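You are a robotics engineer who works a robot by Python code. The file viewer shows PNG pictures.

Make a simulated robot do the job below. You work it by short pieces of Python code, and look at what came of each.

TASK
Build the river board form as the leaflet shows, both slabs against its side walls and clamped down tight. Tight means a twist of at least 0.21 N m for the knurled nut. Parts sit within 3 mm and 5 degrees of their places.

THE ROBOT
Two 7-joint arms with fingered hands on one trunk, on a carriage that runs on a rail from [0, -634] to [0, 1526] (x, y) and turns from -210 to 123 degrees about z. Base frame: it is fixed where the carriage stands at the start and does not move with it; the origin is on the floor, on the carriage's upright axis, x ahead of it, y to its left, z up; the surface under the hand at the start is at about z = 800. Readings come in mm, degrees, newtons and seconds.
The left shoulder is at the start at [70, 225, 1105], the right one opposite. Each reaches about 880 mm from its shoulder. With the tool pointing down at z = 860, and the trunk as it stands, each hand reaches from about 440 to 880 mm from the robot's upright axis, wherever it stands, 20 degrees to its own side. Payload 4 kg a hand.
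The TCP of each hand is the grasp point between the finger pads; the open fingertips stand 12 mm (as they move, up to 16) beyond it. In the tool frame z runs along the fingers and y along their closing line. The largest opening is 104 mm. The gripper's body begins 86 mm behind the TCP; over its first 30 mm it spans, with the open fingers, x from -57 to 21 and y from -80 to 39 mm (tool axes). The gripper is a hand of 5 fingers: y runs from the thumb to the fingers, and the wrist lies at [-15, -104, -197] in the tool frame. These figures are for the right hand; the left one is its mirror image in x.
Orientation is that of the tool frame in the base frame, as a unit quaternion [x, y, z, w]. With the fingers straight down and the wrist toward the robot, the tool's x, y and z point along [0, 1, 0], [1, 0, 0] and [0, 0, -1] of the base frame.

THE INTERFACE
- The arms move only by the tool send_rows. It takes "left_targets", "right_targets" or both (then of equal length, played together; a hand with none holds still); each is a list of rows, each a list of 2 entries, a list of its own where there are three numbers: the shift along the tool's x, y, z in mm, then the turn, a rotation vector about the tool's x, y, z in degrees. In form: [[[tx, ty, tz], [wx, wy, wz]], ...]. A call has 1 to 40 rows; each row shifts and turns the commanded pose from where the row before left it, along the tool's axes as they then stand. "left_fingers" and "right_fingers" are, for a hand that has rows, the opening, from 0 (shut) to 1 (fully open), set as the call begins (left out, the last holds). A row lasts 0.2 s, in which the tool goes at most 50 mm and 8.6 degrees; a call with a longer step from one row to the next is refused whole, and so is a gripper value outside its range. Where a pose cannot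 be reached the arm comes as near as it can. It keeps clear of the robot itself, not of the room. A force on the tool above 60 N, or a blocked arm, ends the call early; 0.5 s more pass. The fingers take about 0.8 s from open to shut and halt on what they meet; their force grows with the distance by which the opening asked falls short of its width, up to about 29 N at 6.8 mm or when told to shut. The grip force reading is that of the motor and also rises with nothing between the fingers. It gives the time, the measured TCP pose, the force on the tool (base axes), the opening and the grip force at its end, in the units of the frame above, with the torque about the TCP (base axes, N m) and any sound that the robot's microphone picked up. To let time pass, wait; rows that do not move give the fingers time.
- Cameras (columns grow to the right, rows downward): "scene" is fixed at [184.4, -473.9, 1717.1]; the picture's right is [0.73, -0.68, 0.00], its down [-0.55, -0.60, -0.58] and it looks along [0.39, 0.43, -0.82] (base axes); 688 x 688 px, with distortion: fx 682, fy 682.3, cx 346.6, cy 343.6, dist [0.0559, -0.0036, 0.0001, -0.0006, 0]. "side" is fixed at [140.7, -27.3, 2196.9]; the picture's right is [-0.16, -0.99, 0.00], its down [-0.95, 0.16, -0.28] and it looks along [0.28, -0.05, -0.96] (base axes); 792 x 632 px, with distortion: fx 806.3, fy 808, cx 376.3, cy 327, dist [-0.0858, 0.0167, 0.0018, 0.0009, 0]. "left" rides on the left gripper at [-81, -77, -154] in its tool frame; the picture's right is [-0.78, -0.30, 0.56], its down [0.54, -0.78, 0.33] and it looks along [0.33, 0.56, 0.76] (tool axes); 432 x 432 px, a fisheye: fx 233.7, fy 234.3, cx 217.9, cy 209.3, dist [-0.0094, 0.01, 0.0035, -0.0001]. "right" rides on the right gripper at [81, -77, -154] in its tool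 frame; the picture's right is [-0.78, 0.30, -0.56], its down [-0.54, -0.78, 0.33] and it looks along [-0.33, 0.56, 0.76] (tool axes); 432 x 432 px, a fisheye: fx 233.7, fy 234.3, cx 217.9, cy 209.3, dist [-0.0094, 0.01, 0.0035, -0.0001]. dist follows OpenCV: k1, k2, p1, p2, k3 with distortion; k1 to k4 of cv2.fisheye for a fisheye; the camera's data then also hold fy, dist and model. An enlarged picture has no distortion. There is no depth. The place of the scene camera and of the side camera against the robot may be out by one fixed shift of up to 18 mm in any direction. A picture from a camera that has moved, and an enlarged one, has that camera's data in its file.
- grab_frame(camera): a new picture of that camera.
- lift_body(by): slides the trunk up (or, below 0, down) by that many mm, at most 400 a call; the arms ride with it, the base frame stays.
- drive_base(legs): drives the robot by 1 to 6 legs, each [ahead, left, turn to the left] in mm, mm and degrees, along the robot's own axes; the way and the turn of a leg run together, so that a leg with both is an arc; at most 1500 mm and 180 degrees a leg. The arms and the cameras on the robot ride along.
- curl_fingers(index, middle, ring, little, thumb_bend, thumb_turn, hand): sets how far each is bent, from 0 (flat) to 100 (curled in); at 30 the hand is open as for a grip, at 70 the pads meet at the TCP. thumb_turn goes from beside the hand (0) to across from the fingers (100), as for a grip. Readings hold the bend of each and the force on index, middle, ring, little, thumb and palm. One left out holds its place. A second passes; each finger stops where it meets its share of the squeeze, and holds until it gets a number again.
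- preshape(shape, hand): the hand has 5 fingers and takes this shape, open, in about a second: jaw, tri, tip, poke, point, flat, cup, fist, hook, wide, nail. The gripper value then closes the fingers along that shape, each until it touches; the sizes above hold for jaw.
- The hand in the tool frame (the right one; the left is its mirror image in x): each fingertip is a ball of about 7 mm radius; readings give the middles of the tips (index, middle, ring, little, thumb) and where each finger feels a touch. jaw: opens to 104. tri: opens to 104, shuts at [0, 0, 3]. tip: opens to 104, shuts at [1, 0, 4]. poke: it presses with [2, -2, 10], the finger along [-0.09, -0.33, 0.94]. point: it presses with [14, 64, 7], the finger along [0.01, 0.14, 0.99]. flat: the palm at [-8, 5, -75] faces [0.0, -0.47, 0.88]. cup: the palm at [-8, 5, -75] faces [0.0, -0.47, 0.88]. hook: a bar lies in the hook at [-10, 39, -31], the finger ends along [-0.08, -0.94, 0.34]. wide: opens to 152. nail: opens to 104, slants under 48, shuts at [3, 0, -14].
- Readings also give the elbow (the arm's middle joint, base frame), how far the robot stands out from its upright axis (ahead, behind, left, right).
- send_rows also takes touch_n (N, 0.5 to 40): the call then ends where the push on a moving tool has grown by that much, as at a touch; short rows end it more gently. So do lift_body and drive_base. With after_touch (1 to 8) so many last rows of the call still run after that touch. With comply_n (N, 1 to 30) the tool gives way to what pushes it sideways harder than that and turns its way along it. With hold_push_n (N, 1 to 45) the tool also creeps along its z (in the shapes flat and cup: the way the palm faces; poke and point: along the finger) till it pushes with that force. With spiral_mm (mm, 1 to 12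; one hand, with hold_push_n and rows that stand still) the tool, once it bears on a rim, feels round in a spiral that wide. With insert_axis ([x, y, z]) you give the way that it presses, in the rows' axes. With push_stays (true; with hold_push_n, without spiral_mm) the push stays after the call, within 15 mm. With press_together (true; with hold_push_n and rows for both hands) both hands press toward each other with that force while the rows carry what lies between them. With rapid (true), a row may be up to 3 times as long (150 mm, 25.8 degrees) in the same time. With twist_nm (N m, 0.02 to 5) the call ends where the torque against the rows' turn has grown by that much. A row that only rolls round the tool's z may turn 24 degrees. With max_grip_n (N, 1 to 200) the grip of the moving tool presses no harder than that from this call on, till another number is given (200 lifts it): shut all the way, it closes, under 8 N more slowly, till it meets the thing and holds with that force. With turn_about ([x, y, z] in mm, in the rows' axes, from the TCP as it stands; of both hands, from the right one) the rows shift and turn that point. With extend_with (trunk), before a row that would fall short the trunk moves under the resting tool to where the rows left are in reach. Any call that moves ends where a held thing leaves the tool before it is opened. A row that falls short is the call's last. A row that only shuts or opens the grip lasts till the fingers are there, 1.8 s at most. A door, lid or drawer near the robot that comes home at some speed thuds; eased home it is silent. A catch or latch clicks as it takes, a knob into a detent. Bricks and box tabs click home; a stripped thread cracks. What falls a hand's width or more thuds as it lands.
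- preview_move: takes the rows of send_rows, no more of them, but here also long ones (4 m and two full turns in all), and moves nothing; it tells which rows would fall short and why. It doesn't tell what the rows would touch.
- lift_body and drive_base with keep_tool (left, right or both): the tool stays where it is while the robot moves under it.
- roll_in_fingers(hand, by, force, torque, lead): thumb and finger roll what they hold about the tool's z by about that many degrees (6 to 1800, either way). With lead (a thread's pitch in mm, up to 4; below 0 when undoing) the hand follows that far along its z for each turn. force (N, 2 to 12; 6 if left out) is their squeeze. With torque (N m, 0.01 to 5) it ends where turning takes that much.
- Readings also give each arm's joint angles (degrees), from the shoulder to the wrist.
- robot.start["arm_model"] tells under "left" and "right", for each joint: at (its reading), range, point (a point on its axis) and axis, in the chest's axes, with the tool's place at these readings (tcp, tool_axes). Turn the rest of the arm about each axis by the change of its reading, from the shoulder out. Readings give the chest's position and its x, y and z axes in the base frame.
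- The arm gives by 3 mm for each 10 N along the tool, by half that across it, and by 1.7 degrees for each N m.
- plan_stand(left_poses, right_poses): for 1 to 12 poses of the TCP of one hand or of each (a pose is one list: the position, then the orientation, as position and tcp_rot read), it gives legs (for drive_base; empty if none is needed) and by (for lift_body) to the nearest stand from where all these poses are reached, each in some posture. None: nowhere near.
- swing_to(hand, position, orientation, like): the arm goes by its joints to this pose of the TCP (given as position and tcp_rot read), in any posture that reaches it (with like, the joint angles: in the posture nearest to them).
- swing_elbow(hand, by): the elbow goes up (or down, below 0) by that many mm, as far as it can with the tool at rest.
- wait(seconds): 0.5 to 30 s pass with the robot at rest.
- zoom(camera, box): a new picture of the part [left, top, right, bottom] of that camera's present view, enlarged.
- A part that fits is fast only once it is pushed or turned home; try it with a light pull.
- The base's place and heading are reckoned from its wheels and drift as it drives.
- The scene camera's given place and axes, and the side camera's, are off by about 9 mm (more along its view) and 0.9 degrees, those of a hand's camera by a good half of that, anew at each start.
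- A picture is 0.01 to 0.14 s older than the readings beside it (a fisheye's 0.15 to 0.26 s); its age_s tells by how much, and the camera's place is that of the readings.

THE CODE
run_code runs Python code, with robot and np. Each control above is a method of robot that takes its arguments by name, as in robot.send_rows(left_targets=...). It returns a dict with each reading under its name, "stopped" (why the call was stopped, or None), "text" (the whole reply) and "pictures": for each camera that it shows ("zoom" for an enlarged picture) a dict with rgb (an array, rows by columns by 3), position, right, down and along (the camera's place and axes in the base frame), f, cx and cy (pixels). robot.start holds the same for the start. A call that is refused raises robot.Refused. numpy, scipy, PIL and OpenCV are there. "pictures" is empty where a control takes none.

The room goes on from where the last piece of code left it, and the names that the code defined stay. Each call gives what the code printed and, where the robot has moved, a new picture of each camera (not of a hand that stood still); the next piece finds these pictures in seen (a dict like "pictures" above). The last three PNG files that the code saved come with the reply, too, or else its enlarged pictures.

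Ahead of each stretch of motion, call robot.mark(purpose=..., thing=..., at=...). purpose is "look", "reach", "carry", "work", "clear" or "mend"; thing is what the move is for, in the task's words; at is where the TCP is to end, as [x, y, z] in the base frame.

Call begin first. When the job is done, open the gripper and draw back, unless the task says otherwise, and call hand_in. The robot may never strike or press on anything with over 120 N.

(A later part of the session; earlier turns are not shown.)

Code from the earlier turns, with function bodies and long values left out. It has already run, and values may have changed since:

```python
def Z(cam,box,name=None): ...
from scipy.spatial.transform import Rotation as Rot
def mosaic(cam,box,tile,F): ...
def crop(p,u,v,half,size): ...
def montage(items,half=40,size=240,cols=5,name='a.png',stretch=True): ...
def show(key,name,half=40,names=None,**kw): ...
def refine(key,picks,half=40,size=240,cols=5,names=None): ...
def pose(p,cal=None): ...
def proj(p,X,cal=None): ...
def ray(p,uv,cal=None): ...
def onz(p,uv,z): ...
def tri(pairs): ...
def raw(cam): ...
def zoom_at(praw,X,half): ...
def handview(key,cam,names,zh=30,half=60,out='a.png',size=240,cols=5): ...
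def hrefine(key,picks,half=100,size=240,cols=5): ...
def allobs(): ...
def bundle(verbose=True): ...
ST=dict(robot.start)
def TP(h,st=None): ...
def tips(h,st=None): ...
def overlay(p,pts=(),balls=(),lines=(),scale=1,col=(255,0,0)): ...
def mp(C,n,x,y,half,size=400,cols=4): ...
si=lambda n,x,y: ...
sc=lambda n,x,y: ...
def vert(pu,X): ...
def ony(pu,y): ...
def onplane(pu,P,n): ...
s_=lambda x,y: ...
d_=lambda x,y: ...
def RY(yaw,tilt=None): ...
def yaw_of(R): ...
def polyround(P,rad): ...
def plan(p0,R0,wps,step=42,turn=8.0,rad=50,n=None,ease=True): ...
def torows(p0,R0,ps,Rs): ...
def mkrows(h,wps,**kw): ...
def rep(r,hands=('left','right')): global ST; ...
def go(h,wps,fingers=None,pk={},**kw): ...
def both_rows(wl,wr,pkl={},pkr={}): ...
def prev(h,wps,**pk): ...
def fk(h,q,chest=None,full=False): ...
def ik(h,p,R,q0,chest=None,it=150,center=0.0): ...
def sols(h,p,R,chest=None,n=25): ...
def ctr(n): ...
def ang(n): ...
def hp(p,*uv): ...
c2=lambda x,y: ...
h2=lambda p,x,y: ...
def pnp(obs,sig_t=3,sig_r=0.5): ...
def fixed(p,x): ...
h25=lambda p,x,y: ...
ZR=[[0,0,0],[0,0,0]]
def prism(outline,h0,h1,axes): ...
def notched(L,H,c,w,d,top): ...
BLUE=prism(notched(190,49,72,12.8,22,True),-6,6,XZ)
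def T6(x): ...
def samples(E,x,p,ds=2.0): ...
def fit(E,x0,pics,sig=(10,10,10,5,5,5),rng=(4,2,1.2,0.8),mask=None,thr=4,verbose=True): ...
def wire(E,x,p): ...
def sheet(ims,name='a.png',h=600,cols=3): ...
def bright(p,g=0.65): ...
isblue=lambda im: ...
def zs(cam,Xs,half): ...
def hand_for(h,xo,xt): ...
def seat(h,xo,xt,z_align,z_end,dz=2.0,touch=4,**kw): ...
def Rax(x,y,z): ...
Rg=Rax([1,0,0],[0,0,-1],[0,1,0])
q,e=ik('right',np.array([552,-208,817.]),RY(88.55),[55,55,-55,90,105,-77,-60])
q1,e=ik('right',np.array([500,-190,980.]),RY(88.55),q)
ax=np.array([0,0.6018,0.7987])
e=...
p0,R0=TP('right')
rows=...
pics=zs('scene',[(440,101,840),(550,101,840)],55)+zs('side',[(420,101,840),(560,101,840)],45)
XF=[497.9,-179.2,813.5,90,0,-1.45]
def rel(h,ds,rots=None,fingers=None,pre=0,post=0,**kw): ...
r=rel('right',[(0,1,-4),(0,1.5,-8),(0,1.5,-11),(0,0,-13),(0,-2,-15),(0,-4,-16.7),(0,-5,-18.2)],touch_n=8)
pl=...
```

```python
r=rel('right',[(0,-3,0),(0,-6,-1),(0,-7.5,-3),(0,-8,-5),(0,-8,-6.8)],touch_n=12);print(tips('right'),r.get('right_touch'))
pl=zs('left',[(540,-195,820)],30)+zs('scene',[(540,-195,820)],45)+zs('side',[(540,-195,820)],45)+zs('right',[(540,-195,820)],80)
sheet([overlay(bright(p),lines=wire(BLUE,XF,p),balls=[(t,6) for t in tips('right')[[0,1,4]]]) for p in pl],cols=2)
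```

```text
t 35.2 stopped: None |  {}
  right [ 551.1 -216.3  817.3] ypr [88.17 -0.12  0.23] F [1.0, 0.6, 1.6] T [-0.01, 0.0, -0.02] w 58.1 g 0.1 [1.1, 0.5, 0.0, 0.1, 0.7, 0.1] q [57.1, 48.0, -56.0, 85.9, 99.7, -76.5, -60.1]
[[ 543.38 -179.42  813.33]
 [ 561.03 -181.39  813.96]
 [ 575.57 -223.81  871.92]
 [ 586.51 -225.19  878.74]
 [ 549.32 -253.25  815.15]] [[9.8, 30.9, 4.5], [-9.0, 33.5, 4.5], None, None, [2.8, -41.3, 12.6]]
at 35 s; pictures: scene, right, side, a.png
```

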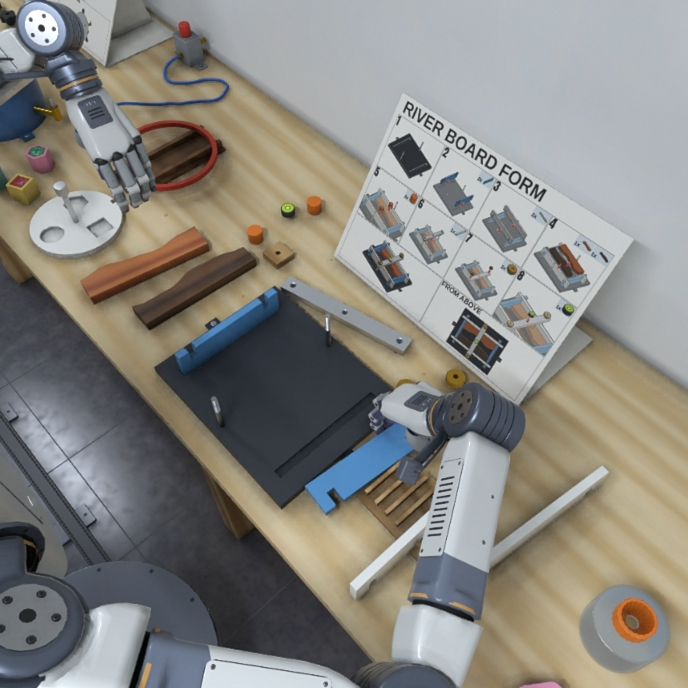

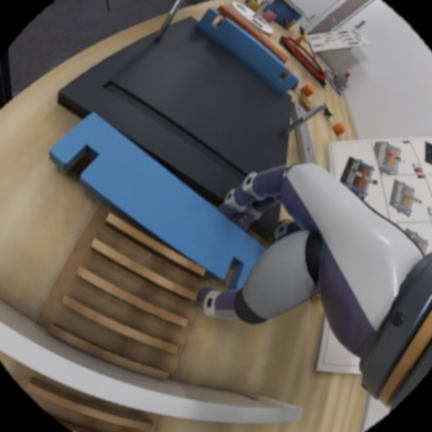

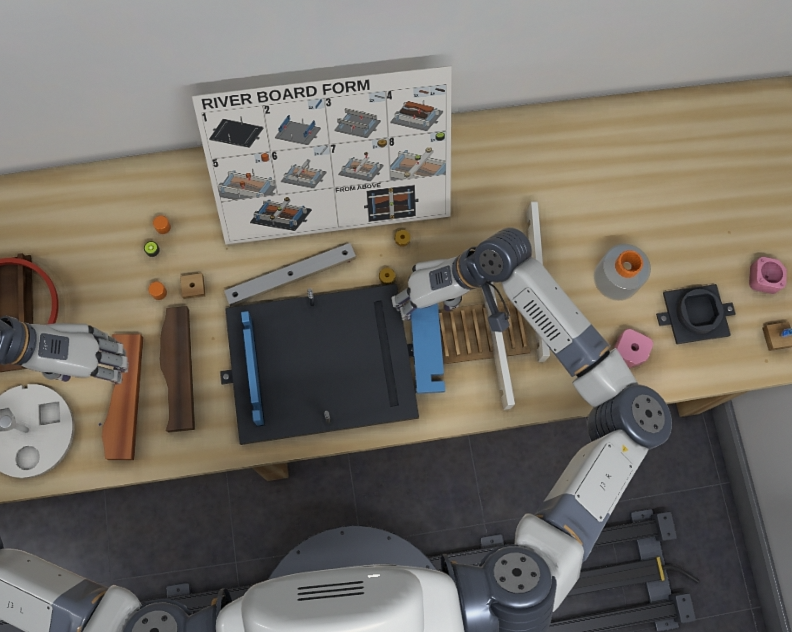

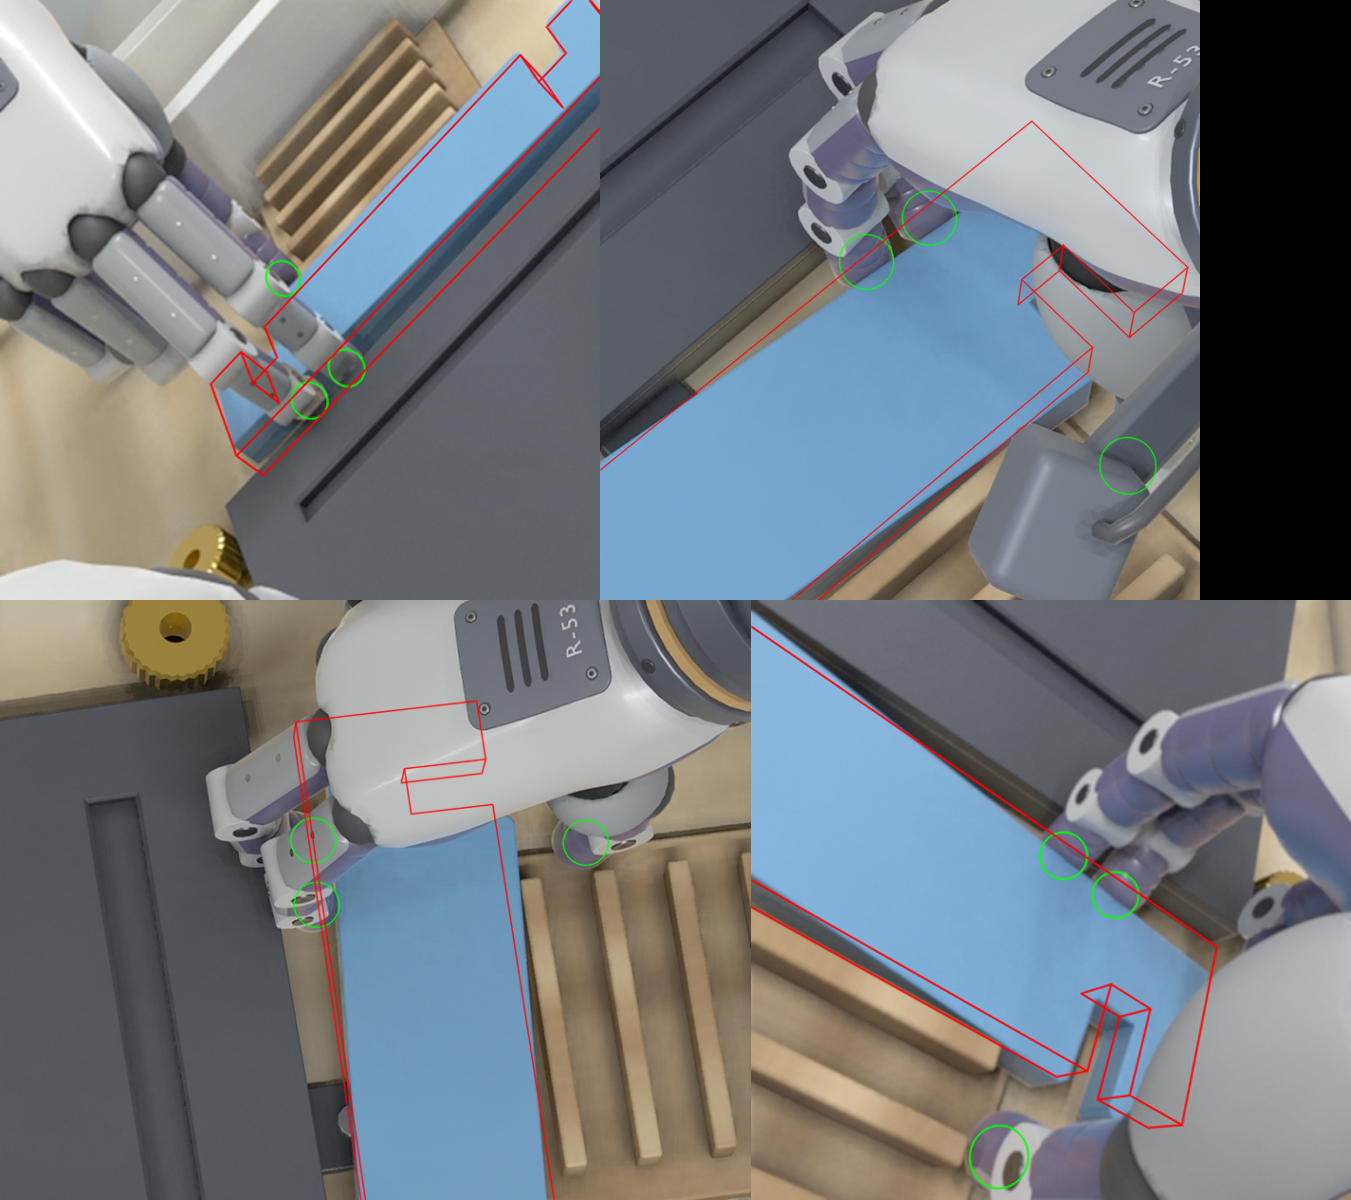

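```python
pics=zs('scene',[(430,-195,820),(520,-195,820)],55)+zs('side',[(430,-195,820),(520,-195,820)],55)+zs('left',[(500,-195,820)],36)
xf=fit(BLUE,[497.9,-180.5,813,90,2.5,-5],pics,mask=isblue,rng=(5,4,2,1.2,0.8))
sheet([overlay(bright(p),lines=wire(BLUE,xf,p)) for p in pics],cols=3,h=500)
t,R=T6(xf);print('tips in wall frame',R.inv().apply(tips('right')[[0,1,4]]-t))
```

```text
fit [ 498.98 -180.72  814.69   89.09    1.2    -5.37] n [210, 166, 251, 200, 245] med 0.2729738589074199
tips in wall frame [[44.1  -0.35 -5.47]
 [61.84  0.64 -5.14]
 [56.89  0.58 67.51]]
at 35 s; pictures: a.png
```

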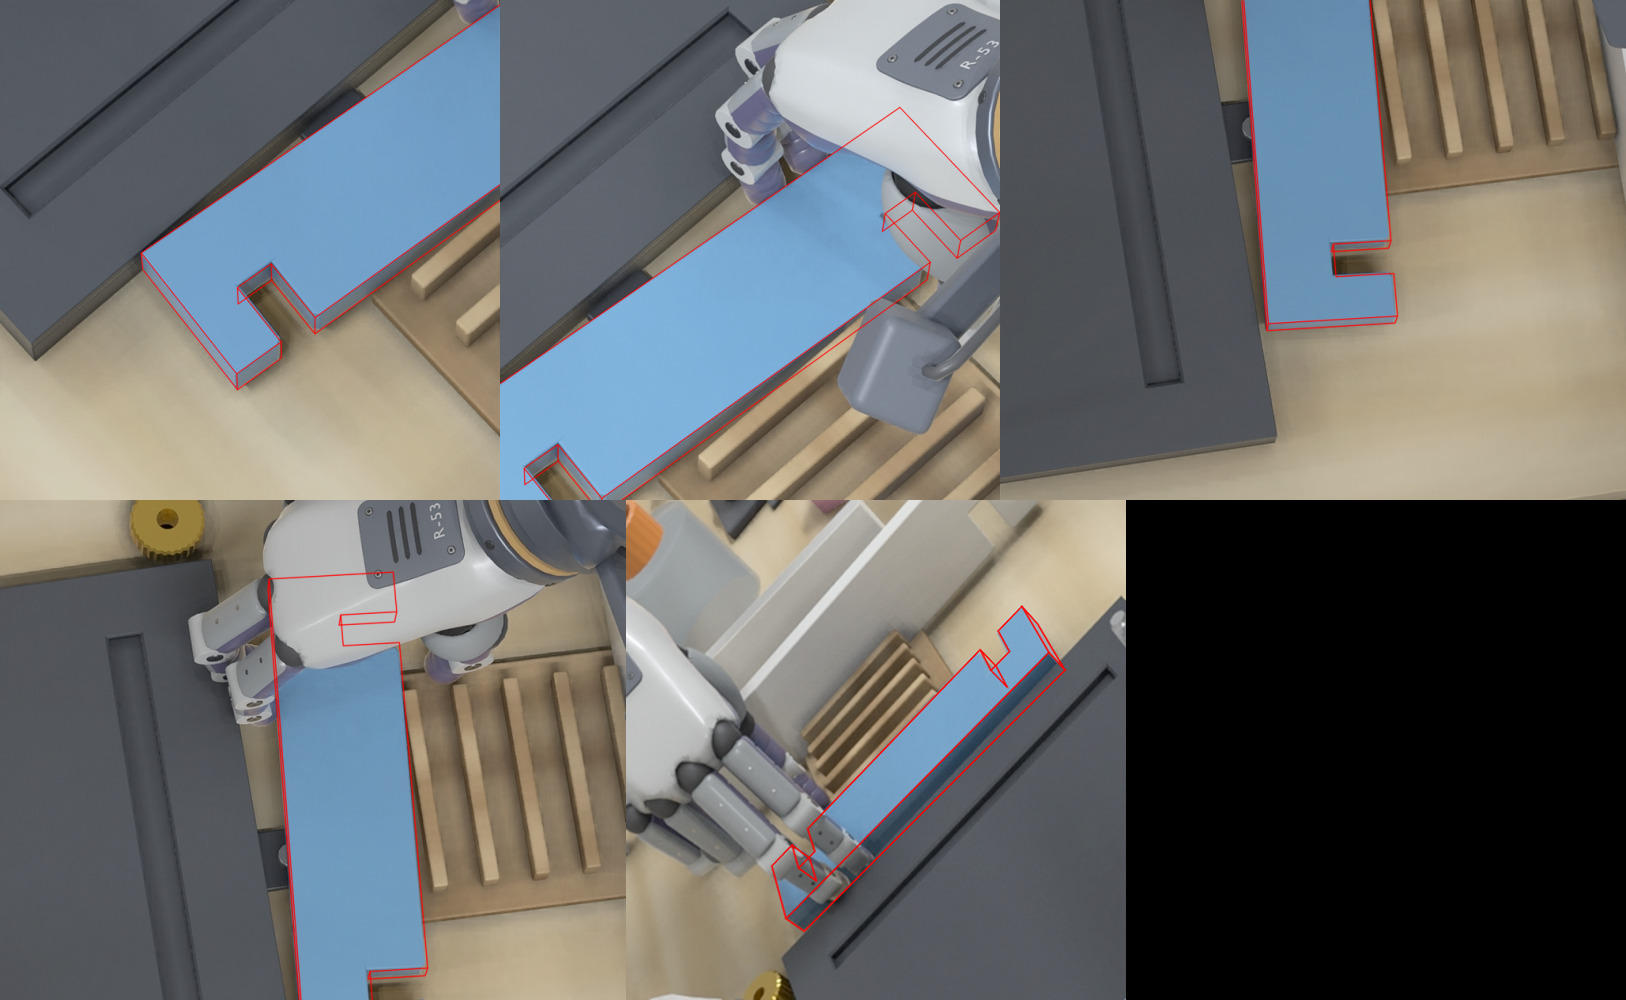

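```python
p0,R0=TP('right')
r=rel('right',[(1.2,3,0.3),(2.3,6,0.5)],rots=[RY(86.5),RY(84.8)],fingers=0.0,post=5,max_grip_n=20);print(r['right_fingertips'],r.get('right_touch'))
pics=zs('scene',[(430,-195,820),(520,-195,820)],55)+zs('side',[(430,-195,820),(520,-195,820)],55)
xf=fit(BLUE,xf,pics,mask=isblue,rng=(4,2,1.2,0.8))
sheet([overlay(bright(p),lines=wire(BLUE,xf,p)) for p in pics],cols=2,h=500)
t,R=T6(xf);print('tips in wall frame',R.inv().apply(tips('right')[[0,1,4]]-t))
```

```text
t 37.1 stopped: None |  {'left_mean force': [-0.06, -0.14, -0.2], 'right_mean force': [-0.45, -2.06, 1.06]}
  right [ 555.1 -210.1  819. ] ypr [85.07  0.12 -0.22] F [-0.3, -1.7, 1.2] T [0.04, -0.04, -0.02] w 42.8 g 19.9 [8.3, 11.4, 0.0, 0.0, 18.3, 0.0] q [57.4, 47.6, -56.2, 86.7, 98.2, -75.2, -56.0]
[[7.6, 32.1, 4.5], [-8.9, 32.4, 4.3], [-24.7, -7.4, -62.5], [-35.5, -8.0, -66.7], [-0.7, -26.0, 2.8]] [[7.3, 27.7, 3.6], [-8.6, 29.0, 3.8], None, None, [-0.8, -21.1, 3.0]]
fit [ 499.81 -177.64  813.89   90.31    0.07   -4.59] n [207, 143, 226, 200] med 0.10813803839414843
tips in wall frame [[50.3   0.53 -4.19]
 [66.8   0.72 -4.4 ]
 [58.25  2.78 53.94]]
at 37 s; pictures: scene, right, side, a.png
```

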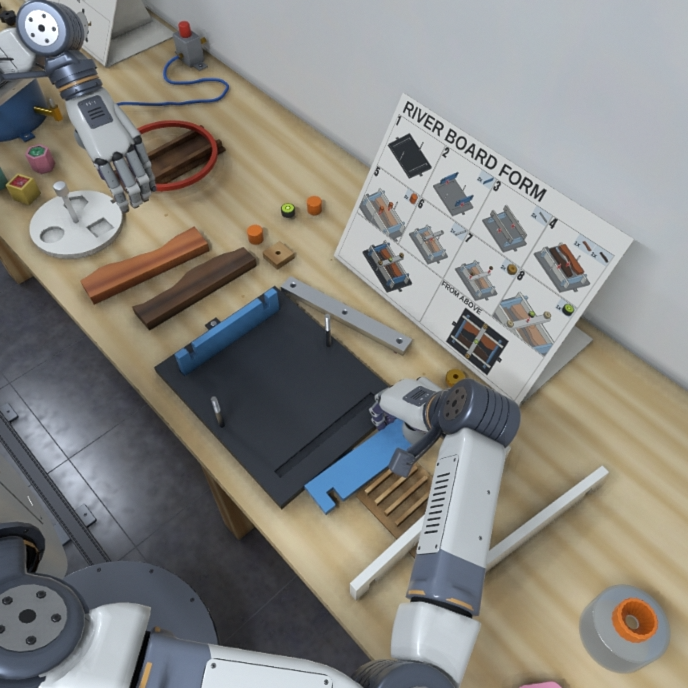

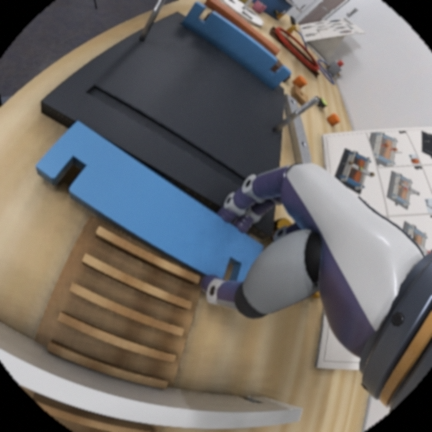

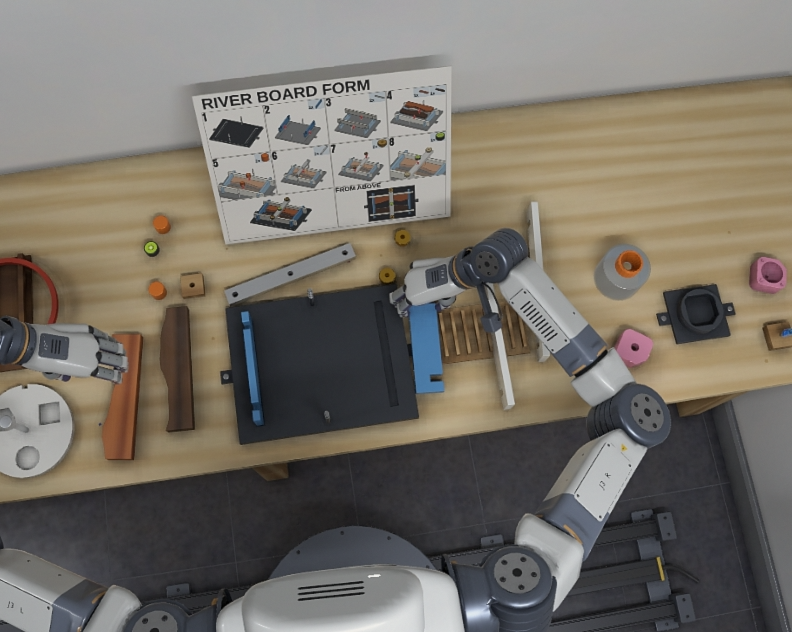

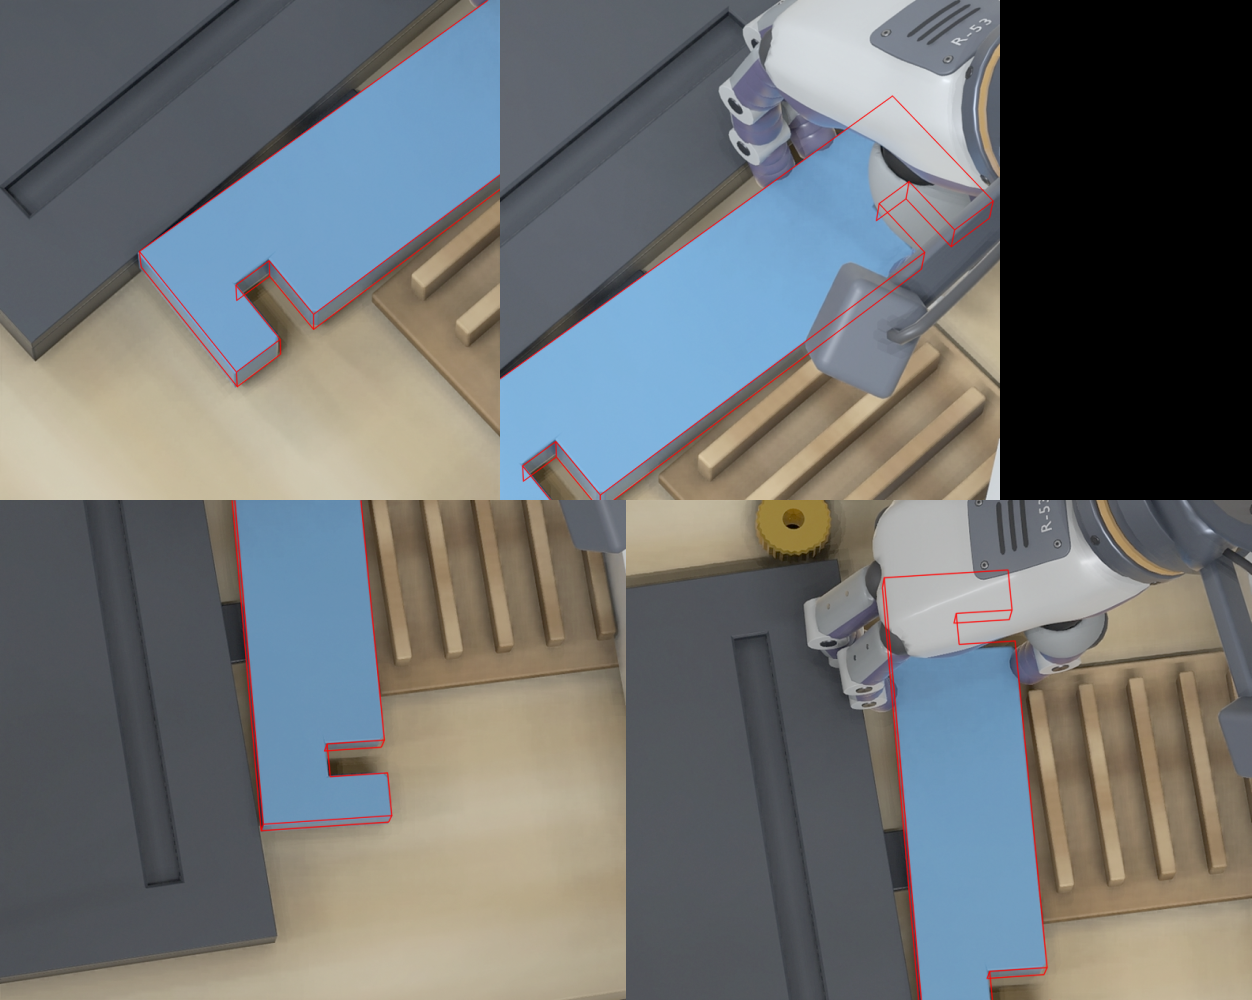

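```python
def inhand(h,xo):
    p,R=TP(h);t,Ro=T6(xo);return R.inv().apply(t-p),R.inv()*Ro
def x6(t,R): return np.r_[t,R.as_euler('xyz',degrees=True)]
def predict(h,ih):
    p,R=TP(h);return x6(p+R.apply(ih[0]),R*ih[1])
ih=inhand('right',xf)
r=rel('right',[(0,-1.5,2),(0,-2,6),(0,-2,11),(0,-2,16),(0,-2,18)],post=2);print(r['right_fingertips'],r.get('right_touch'))
pics=zs('scene',[(430,-195,830),(520,-195,830)],55)+zs('side',[(430,-195,830),(520,-195,830)],55)
xp=predict('right',ih);print(xp)
xf=fit(BLUE,xp,pics,mask=isblue,rng=(6,4,2,1.2,0.8))
sheet([overlay(bright(p),lines=wire(BLUE,xf,p)) for p in pics],cols=2,h=500)
t,R=T6(xf);print('tips in wall frame',R.inv().apply(tips('right')[[0,1,4]]-t))
```

```text
t 38.7 stopped: None |  {'left_mean force': [0.23, 0.02, 0.33], 'right_mean force': [0.23, -0.39, -1.38]}
  right [ 554.5 -213.5  835.3] ypr [85.07  0.13 -0.34] F [0.4, -1.2, -2.1] T [-0.01, -0.06, 0.03] w 42.8 g 19.8 [8.3, 9.8, 0.0, 0.0, 18.0, 0.1] q [58.7, 48.1, -55.5, 87.4, 98.7, -76.7, -54.9]
[[7.6, 32.1, 4.5], [-8.9, 32.4, 4.3], [-25.1, -4.4, -65.1], [-36.9, -6.0, -70.2], [-0.7, -26.0, 2.8]] [[8.1, 27.2, 4.1], [-9.0, 27.5, 4.3], None, None, [0.1, -20.5, 2.5]]
[ 499.2  -181.05  830.13   90.2     0.07   -4.59]
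fit [ 499.93 -180.23  826.5    90.3    -3.09   -4.55] n [202, 137, 234, 203] med 0.07125064109959273
tips in wall frame [[49.79  1.42 -3.29]
 [66.28  0.7  -3.47]
 [57.8   3.34 54.85]]
at 39 s; pictures: scene, right, side, a.png
```

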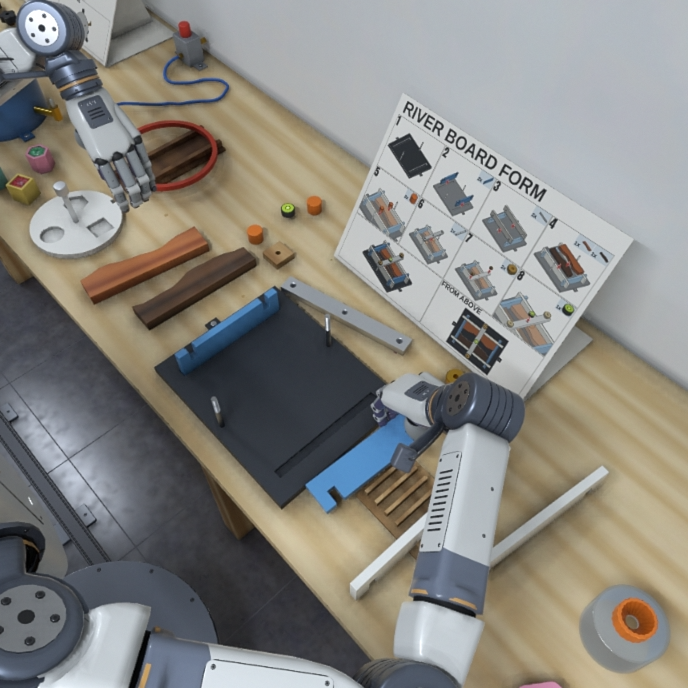

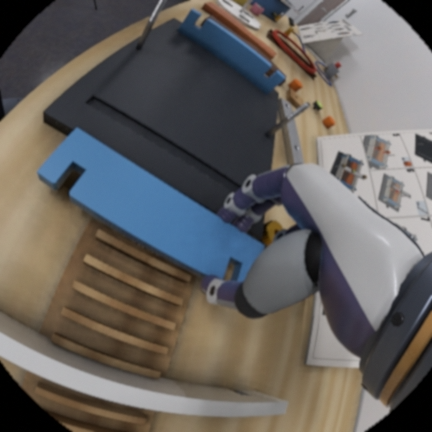

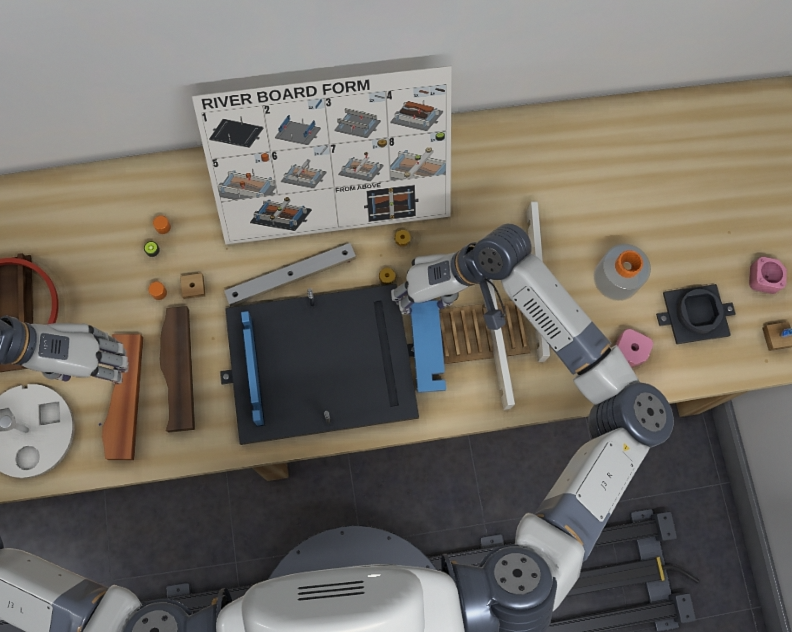

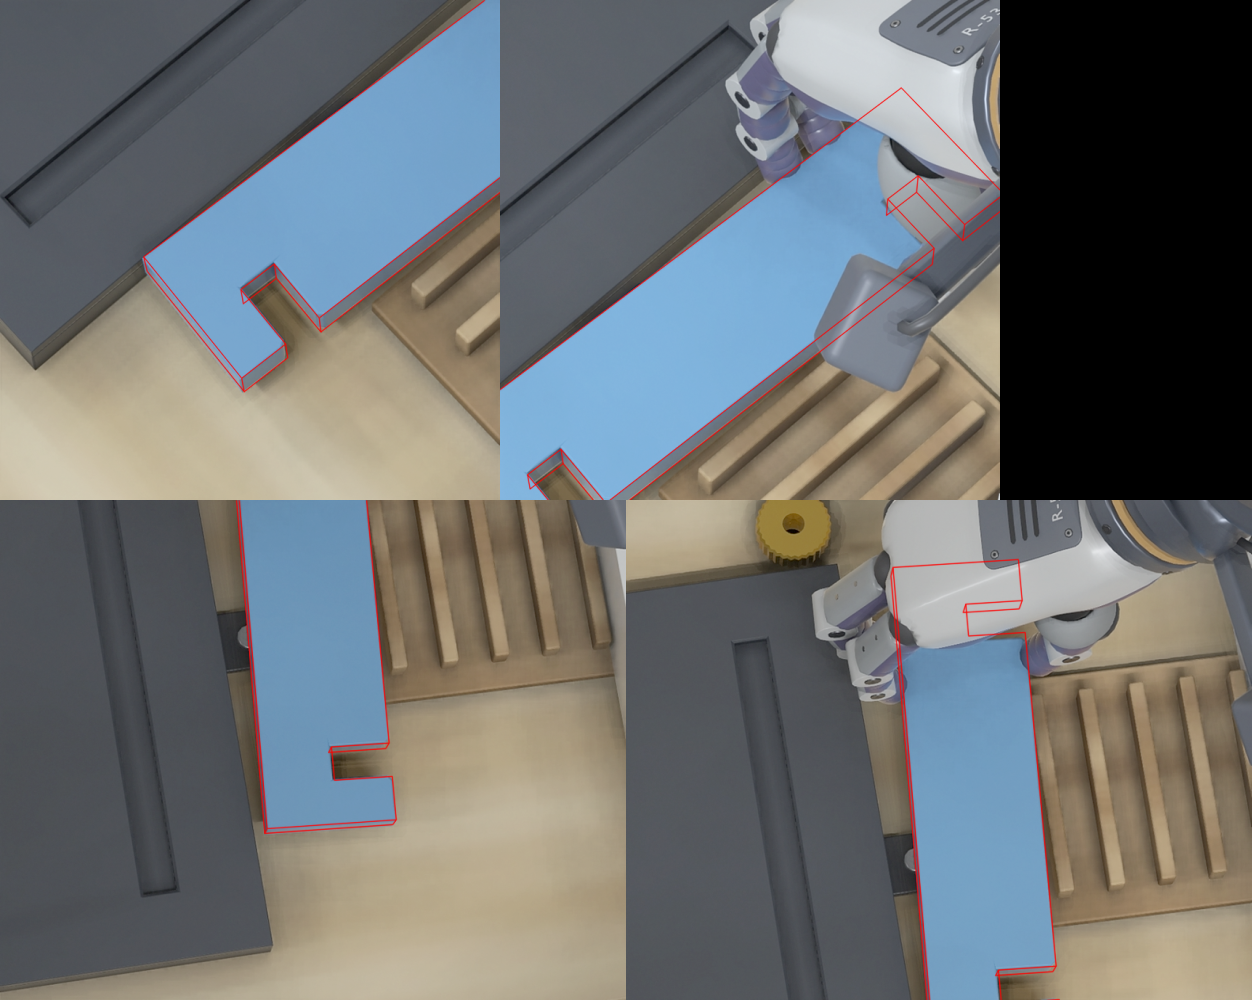

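```python
ih=inhand('right',xf);p0,R0=TP('right')
xt=[484.5,-130,900,0,0,180]
Rt=T6(xt)[1]*ih[1].inv();pt=np.array(xt[:3])-Rt.apply(ih[0]);print(pt,Rt.as_matrix())
Rm=R0*Rot.from_rotvec(ax*np.radians(90))
wps=[(p0+[-3,3,35],R0*Rot.from_rotvec(ax*np.radians(8))),((500,-180,925),Rm),(pt,Rt)]
rows=mkrows('right',wps,step=22,turn=7,rad=40);print(len(rows))
pv=robot.preview_move(right_targets=rows);print(pv['text'])
ps,Rs=plan(p0,R0,wps,step=22,turn=7,rad=40)
C=np.array([[x,y,z] for x in(-95,95) for y in(-6,6) for z in(0,49)])
Hb=np.array([[x,y,z] for x in(-58,24) for y in(-50,55) for z in(-129,-20)])
for p,R in list(zip(ps,Rs))[::3]:
    W=p+R.apply(ih[0]+ih[1].apply(C));H=p+R.apply(Hb);print(p.round(),W.min(0).round(),W.max(0).round(),H[:,2].min().round())
```

```text
[ 427.08 -135.87  928.81] [[ 1.   -0.01  0.06]
 [-0.06  0.01  1.  ]
 [-0.01 -1.    0.01]]
29
every row is in reach
right fingertips at the last pose, as now bent (base frame): [[435.0, -131.0, 897.0], [418.0, -130.0, 898.0], [398.0, -198.0, 934.0], [386.0, -202.0, 935.0], [427.0, -132.0, 955.0]]
[ 554. -213.  842.] [ 400. -237.  824.] [ 595. -169.  843.] 860.0
[ 541. -205.  878.] [ 389. -235.  861.] [ 585. -132.  894.] 887.0
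[ 533. -200.  889.] [ 399. -237.  864.] [578. -92. 937.] 882.0
[ 521. -192.  903.] [ 422. -233.  869.] [561. -60. 976.] 878.0
[ 507. -184.  914.] [ 455. -223.  874.] [ 538.  -42. 1004.] 873.0
[ 492. -175.  921.] [ 463. -210.  877.] [ 541.  -40. 1020.] 867.0
[ 477. -166.  926.] [ 438. -193.  879.] [ 572.  -51. 1023.] 860.0
[ 460. -156.  927.] [ 417. -175.  883.] [ 591.  -71. 1010.] 858.0
[ 444. -146.  928.] [ 401. -157.  890.] [594. -95. 984.] 862.0
[ 429. -137.  929.] [ 390. -138.  899.] [ 582. -121.  953.] 872.0
at 39 s; pictures: scene, side
```

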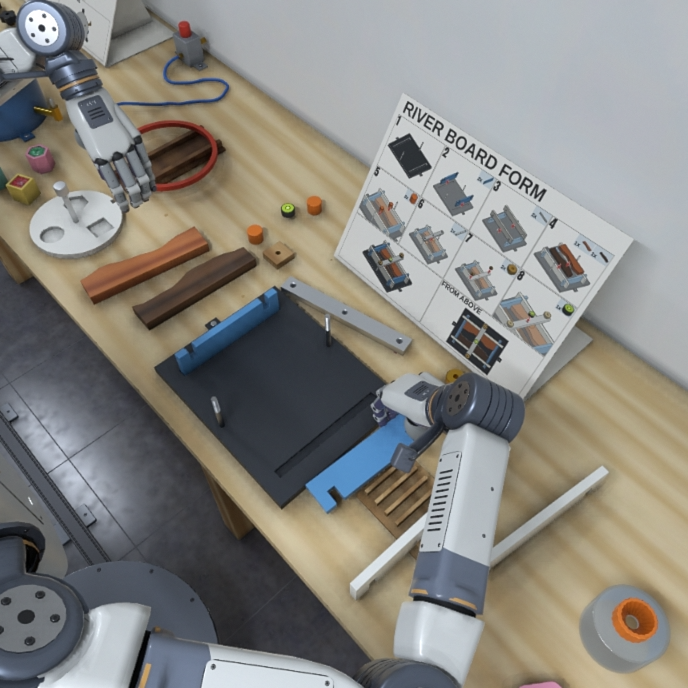

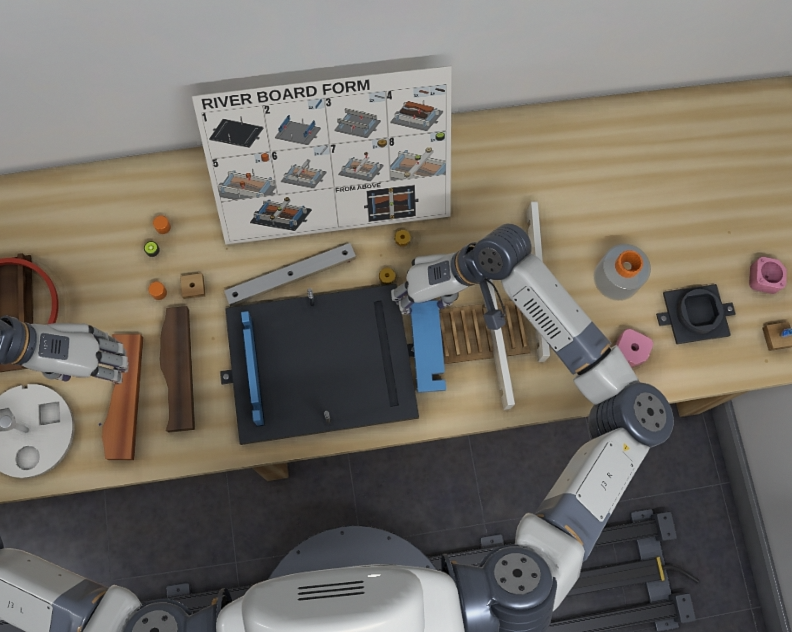

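```python
rl=mkrows('left',[((490,90,1010),RY(-90))],n=len(rows))
print(robot.preview_move(left_targets=rl,right_targets=rows)['text'])
robot.mark(purpose='mend',thing='first blue end wall',at=pt.tolist())
r=rep(robot.send_rows(left_targets=rl,right_targets=rows));print(r['right_fingertips'],r.get('right_touch'))
```

```text
every row is in reach
left fingertips at the last pose, as now bent (base frame): [[483.0, 51.0, 1007.0], [500.0, 50.0, 1006.0], [516.0, 50.0, 1010.0], [532.0, 48.0, 1022.0], [490.0, 131.0, 1008.0]]
right fingertips at the last pose, as now bent (base frame): [[435.0, -131.0, 897.0], [418.0, -130.0, 898.0], [398.0, -198.0, 934.0], [386.0, -202.0, 935.0], [427.0, -132.0, 955.0]]
t 45.0 stopped: None |  {}
  left [ 489.2   89.9 1011.4] ypr [-90.34   0.11   0.11] F [-0.3, 0.0, -0.6] T [0.01, 0.03, 0.03] w 66.4 g 0.0 [0.0, 0.0, 0.1, 0.0, 0.1, 0.0] q [73.0, 35.7, -48.1, 101.6, 100.0, -91.0, -26.5]
  right [ 427.3 -134.1  930.7] ypr [-90.22  -3.16  90.8 ] F [0.7, 0.1, -0.3] T [0.02, 0.06, 0.01] w 42.7 g 19.3 [9.4, 9.6, 0.1, 0.1, 18.1, 0.0] q [52.3, 73.9, -61.6, 121.8, 120.4, -51.6, 122.7]
[[7.6, 32.1, 4.5], [-8.9, 32.4, 4.3], [-24.4, -3.5, -65.9], [-36.6, -5.1, -71.1], [1.2, -25.5, 3.0]] [[6.6, 27.4, 3.5], [-9.2, 28.6, 4.3], None, None, [1.0, -20.8, 3.6]]
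at 45 s; pictures: scene, right, left, side
```

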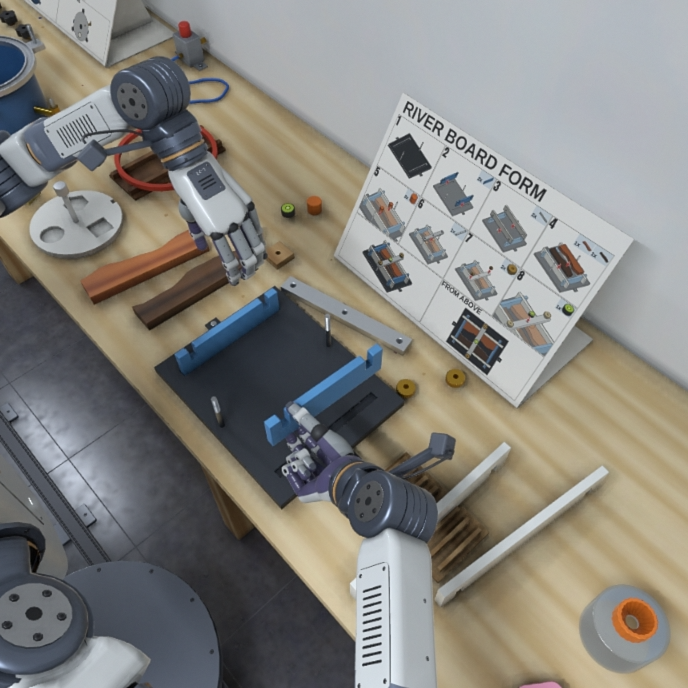

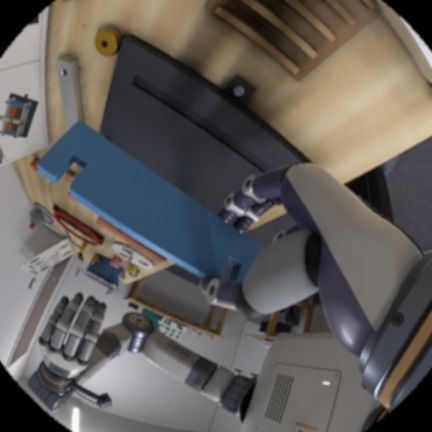

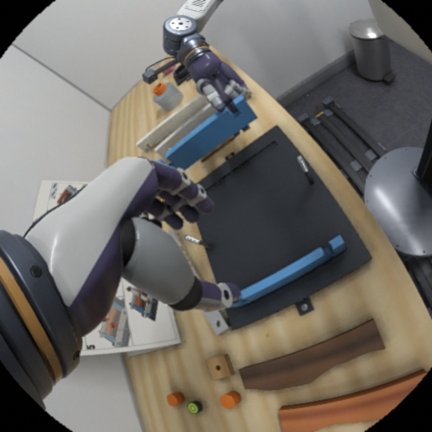

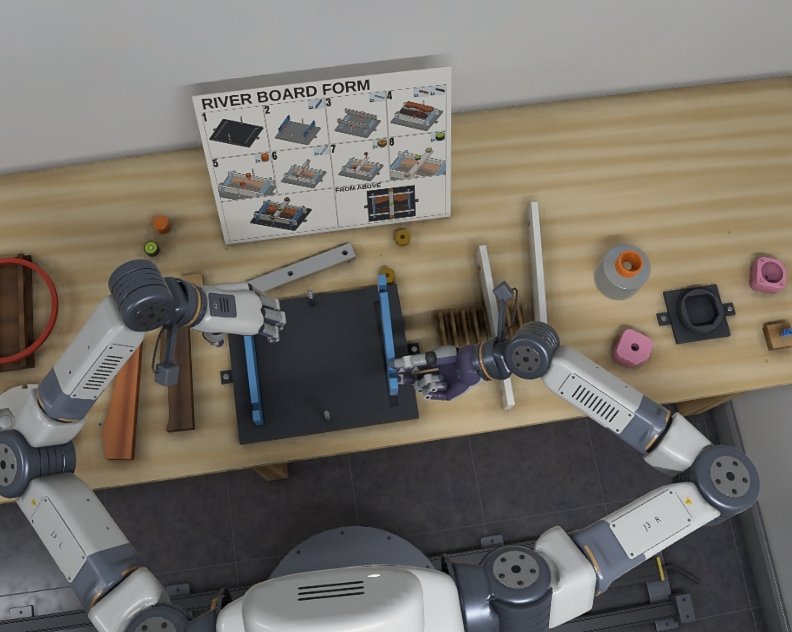

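```python
r=rep(robot.preshape(shape='tri',hand='left'),['left'])
xp=predict('right',ih);t,R=T6(xp);xp=x6(t,R*Rot.from_euler('z',180,degrees=True));print(xp)
pics=zs('scene',[(440,-130,920),(540,-130,920)],50)+zs('side',[(440,-130,920),(540,-130,920)],50)
xf=fit(BLUE,xp,pics,mask=isblue,rng=(6,4,2,1.2,0.8))
sheet([overlay(bright(p),lines=wire(BLUE,xf,p)) for p in pics],cols=2,h=500)
t,R=T6(xf);print('tips in wall frame',R.inv().apply(tips('right')[[0,1,4]]-t))
pl=t+R.apply([2,0,49-18]);Rl_=R*RY(-90);print(pl,yaw_of(Rl_))
prev('left',[(pl+[0,0,70],Rl_),(pl,None)])
```

```text
t 45.9 stopped: None |  {}
  left [ 488.2   89.8 1011.7] ypr [-90.34   0.11   0.11] F [0.5, 0.0, 0.0] T [-0.01, -0.01, -0.02] w 98.2 g 0.1 [0.0, 0.0, 0.0, 0.0, 0.0, 0.0] q [73.0, 35.8, -48.1, 101.6, 100.0, -91.0, -26.6]
[ 484.89 -128.03  902.05    0.15   -0.14    0.03]
fit [ 484.88 -129.92  903.21   -0.23   -0.13   -2.72] n [250, 228, 265, 228] med 0.06385185754522223
tips in wall frame [[-49.74  -1.9   -4.48]
 [-66.24  -1.97  -4.67]
 [-56.46  -4.2   53.74]]
[ 486.81 -129.88  934.22] [-92.72  -0.11  -0.24]
every row is in reach
left fingertips at the last pose, as now bent (base frame): [[478.0, -183.0, 930.0], [495.0, -189.0, 930.0], [514.0, -123.0, 988.0], [525.0, -123.0, 995.0], [491.0, -71.0, 932.0]]
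at 49 s; pictures: scene, right, left, side, a.png
```

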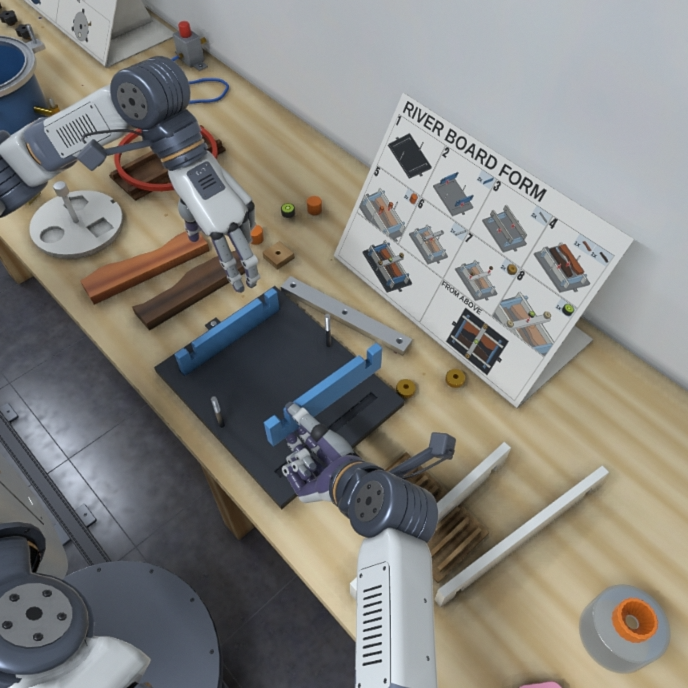

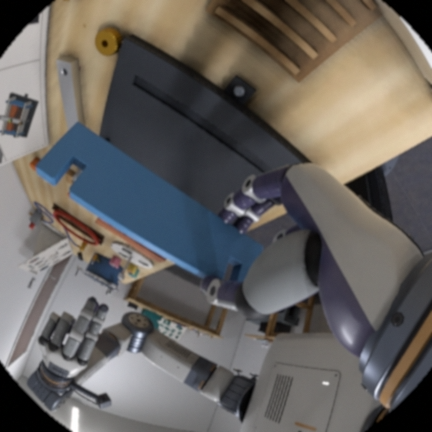

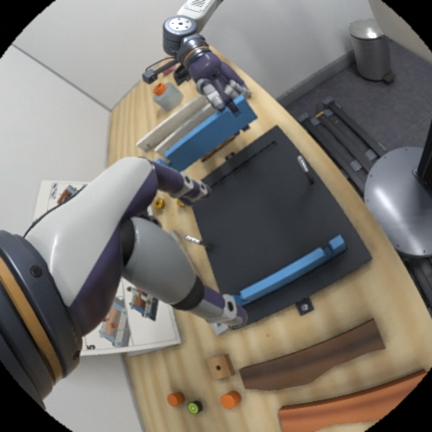

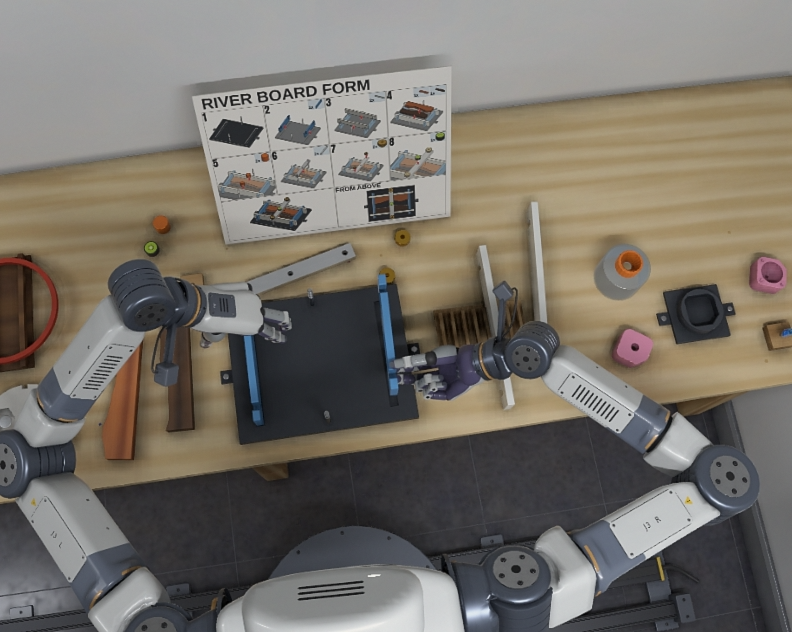

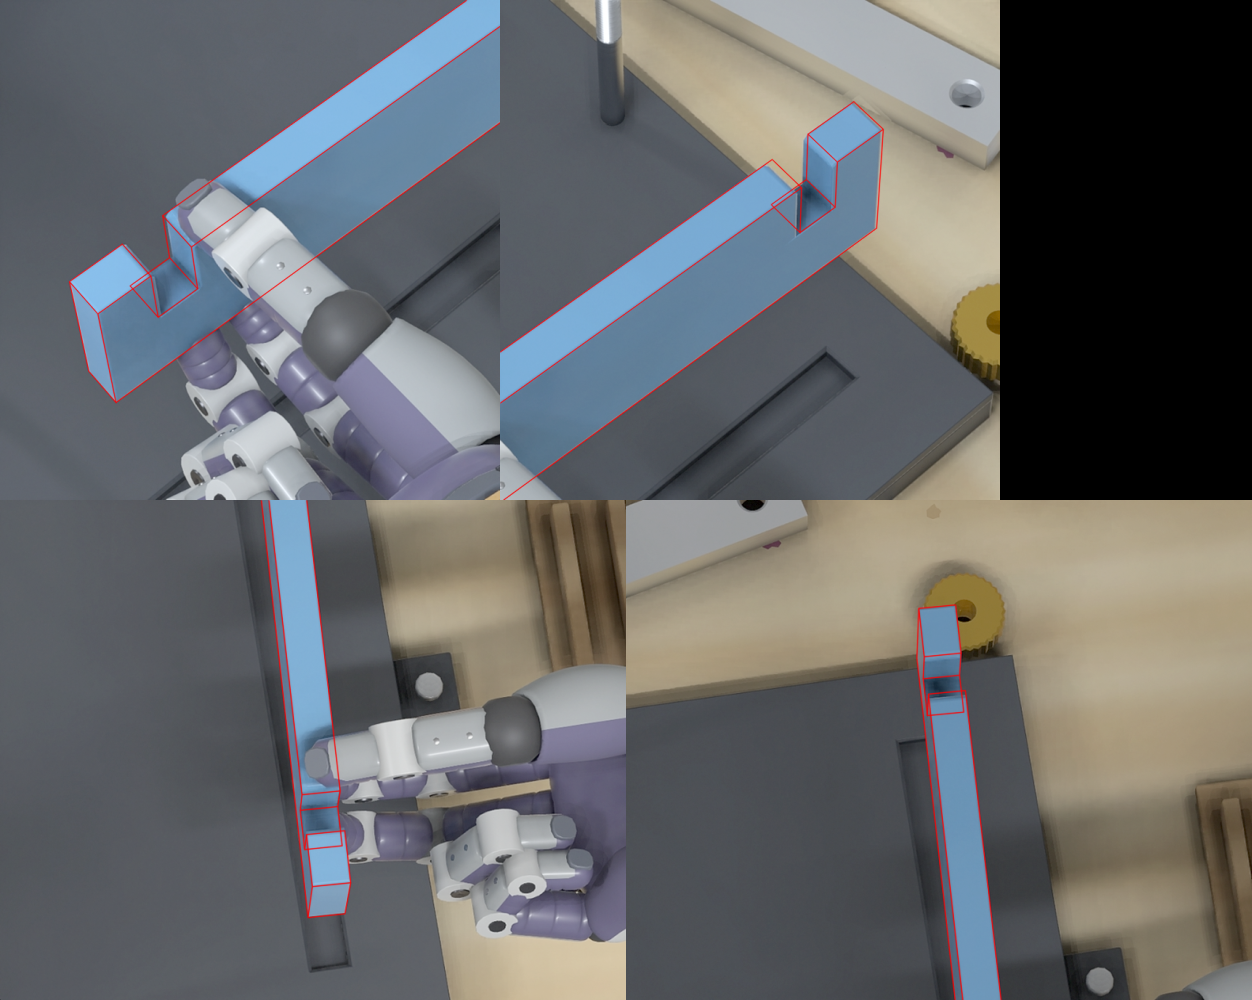

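```python
pl=t+R.apply([0.5,0,49-19])
robot.mark(purpose='mend',thing='first blue end wall',at=pl.tolist())
r=go('left',[(pl+[0,0,70],Rl_),(pl,None)],fingers=0.30,pk=dict(rad=45,step=38));print(R.inv().apply(tips('left')[[0,1,4]]-t), r['right_finger forces'],r['right_force'])
```

```text
t 52.5 stopped: None |  {}
  left [ 487.6 -129.3  933.5] ypr [-92.52  -0.34  -0.35] F [-0.7, 0.7, -0.7] T [-0.01, -0.01, 0.01] w 31.6 g 0.1 [0.0, 0.0, 0.0, 0.0, 0.0, 0.0] q [72.3, 7.7, -62.9, 88.0, 82.3, -77.5, -19.4]
[[ -5.55 -21.11  25.79]
 [ 12.06 -22.25  26.06]
 [  2.09  24.62  27.34]] [8.7, 10.7, 0.0, 0.0, 18.5, 0.0] [0.4, 0.7, -1.3]
at 53 s; pictures: scene, left, side
```

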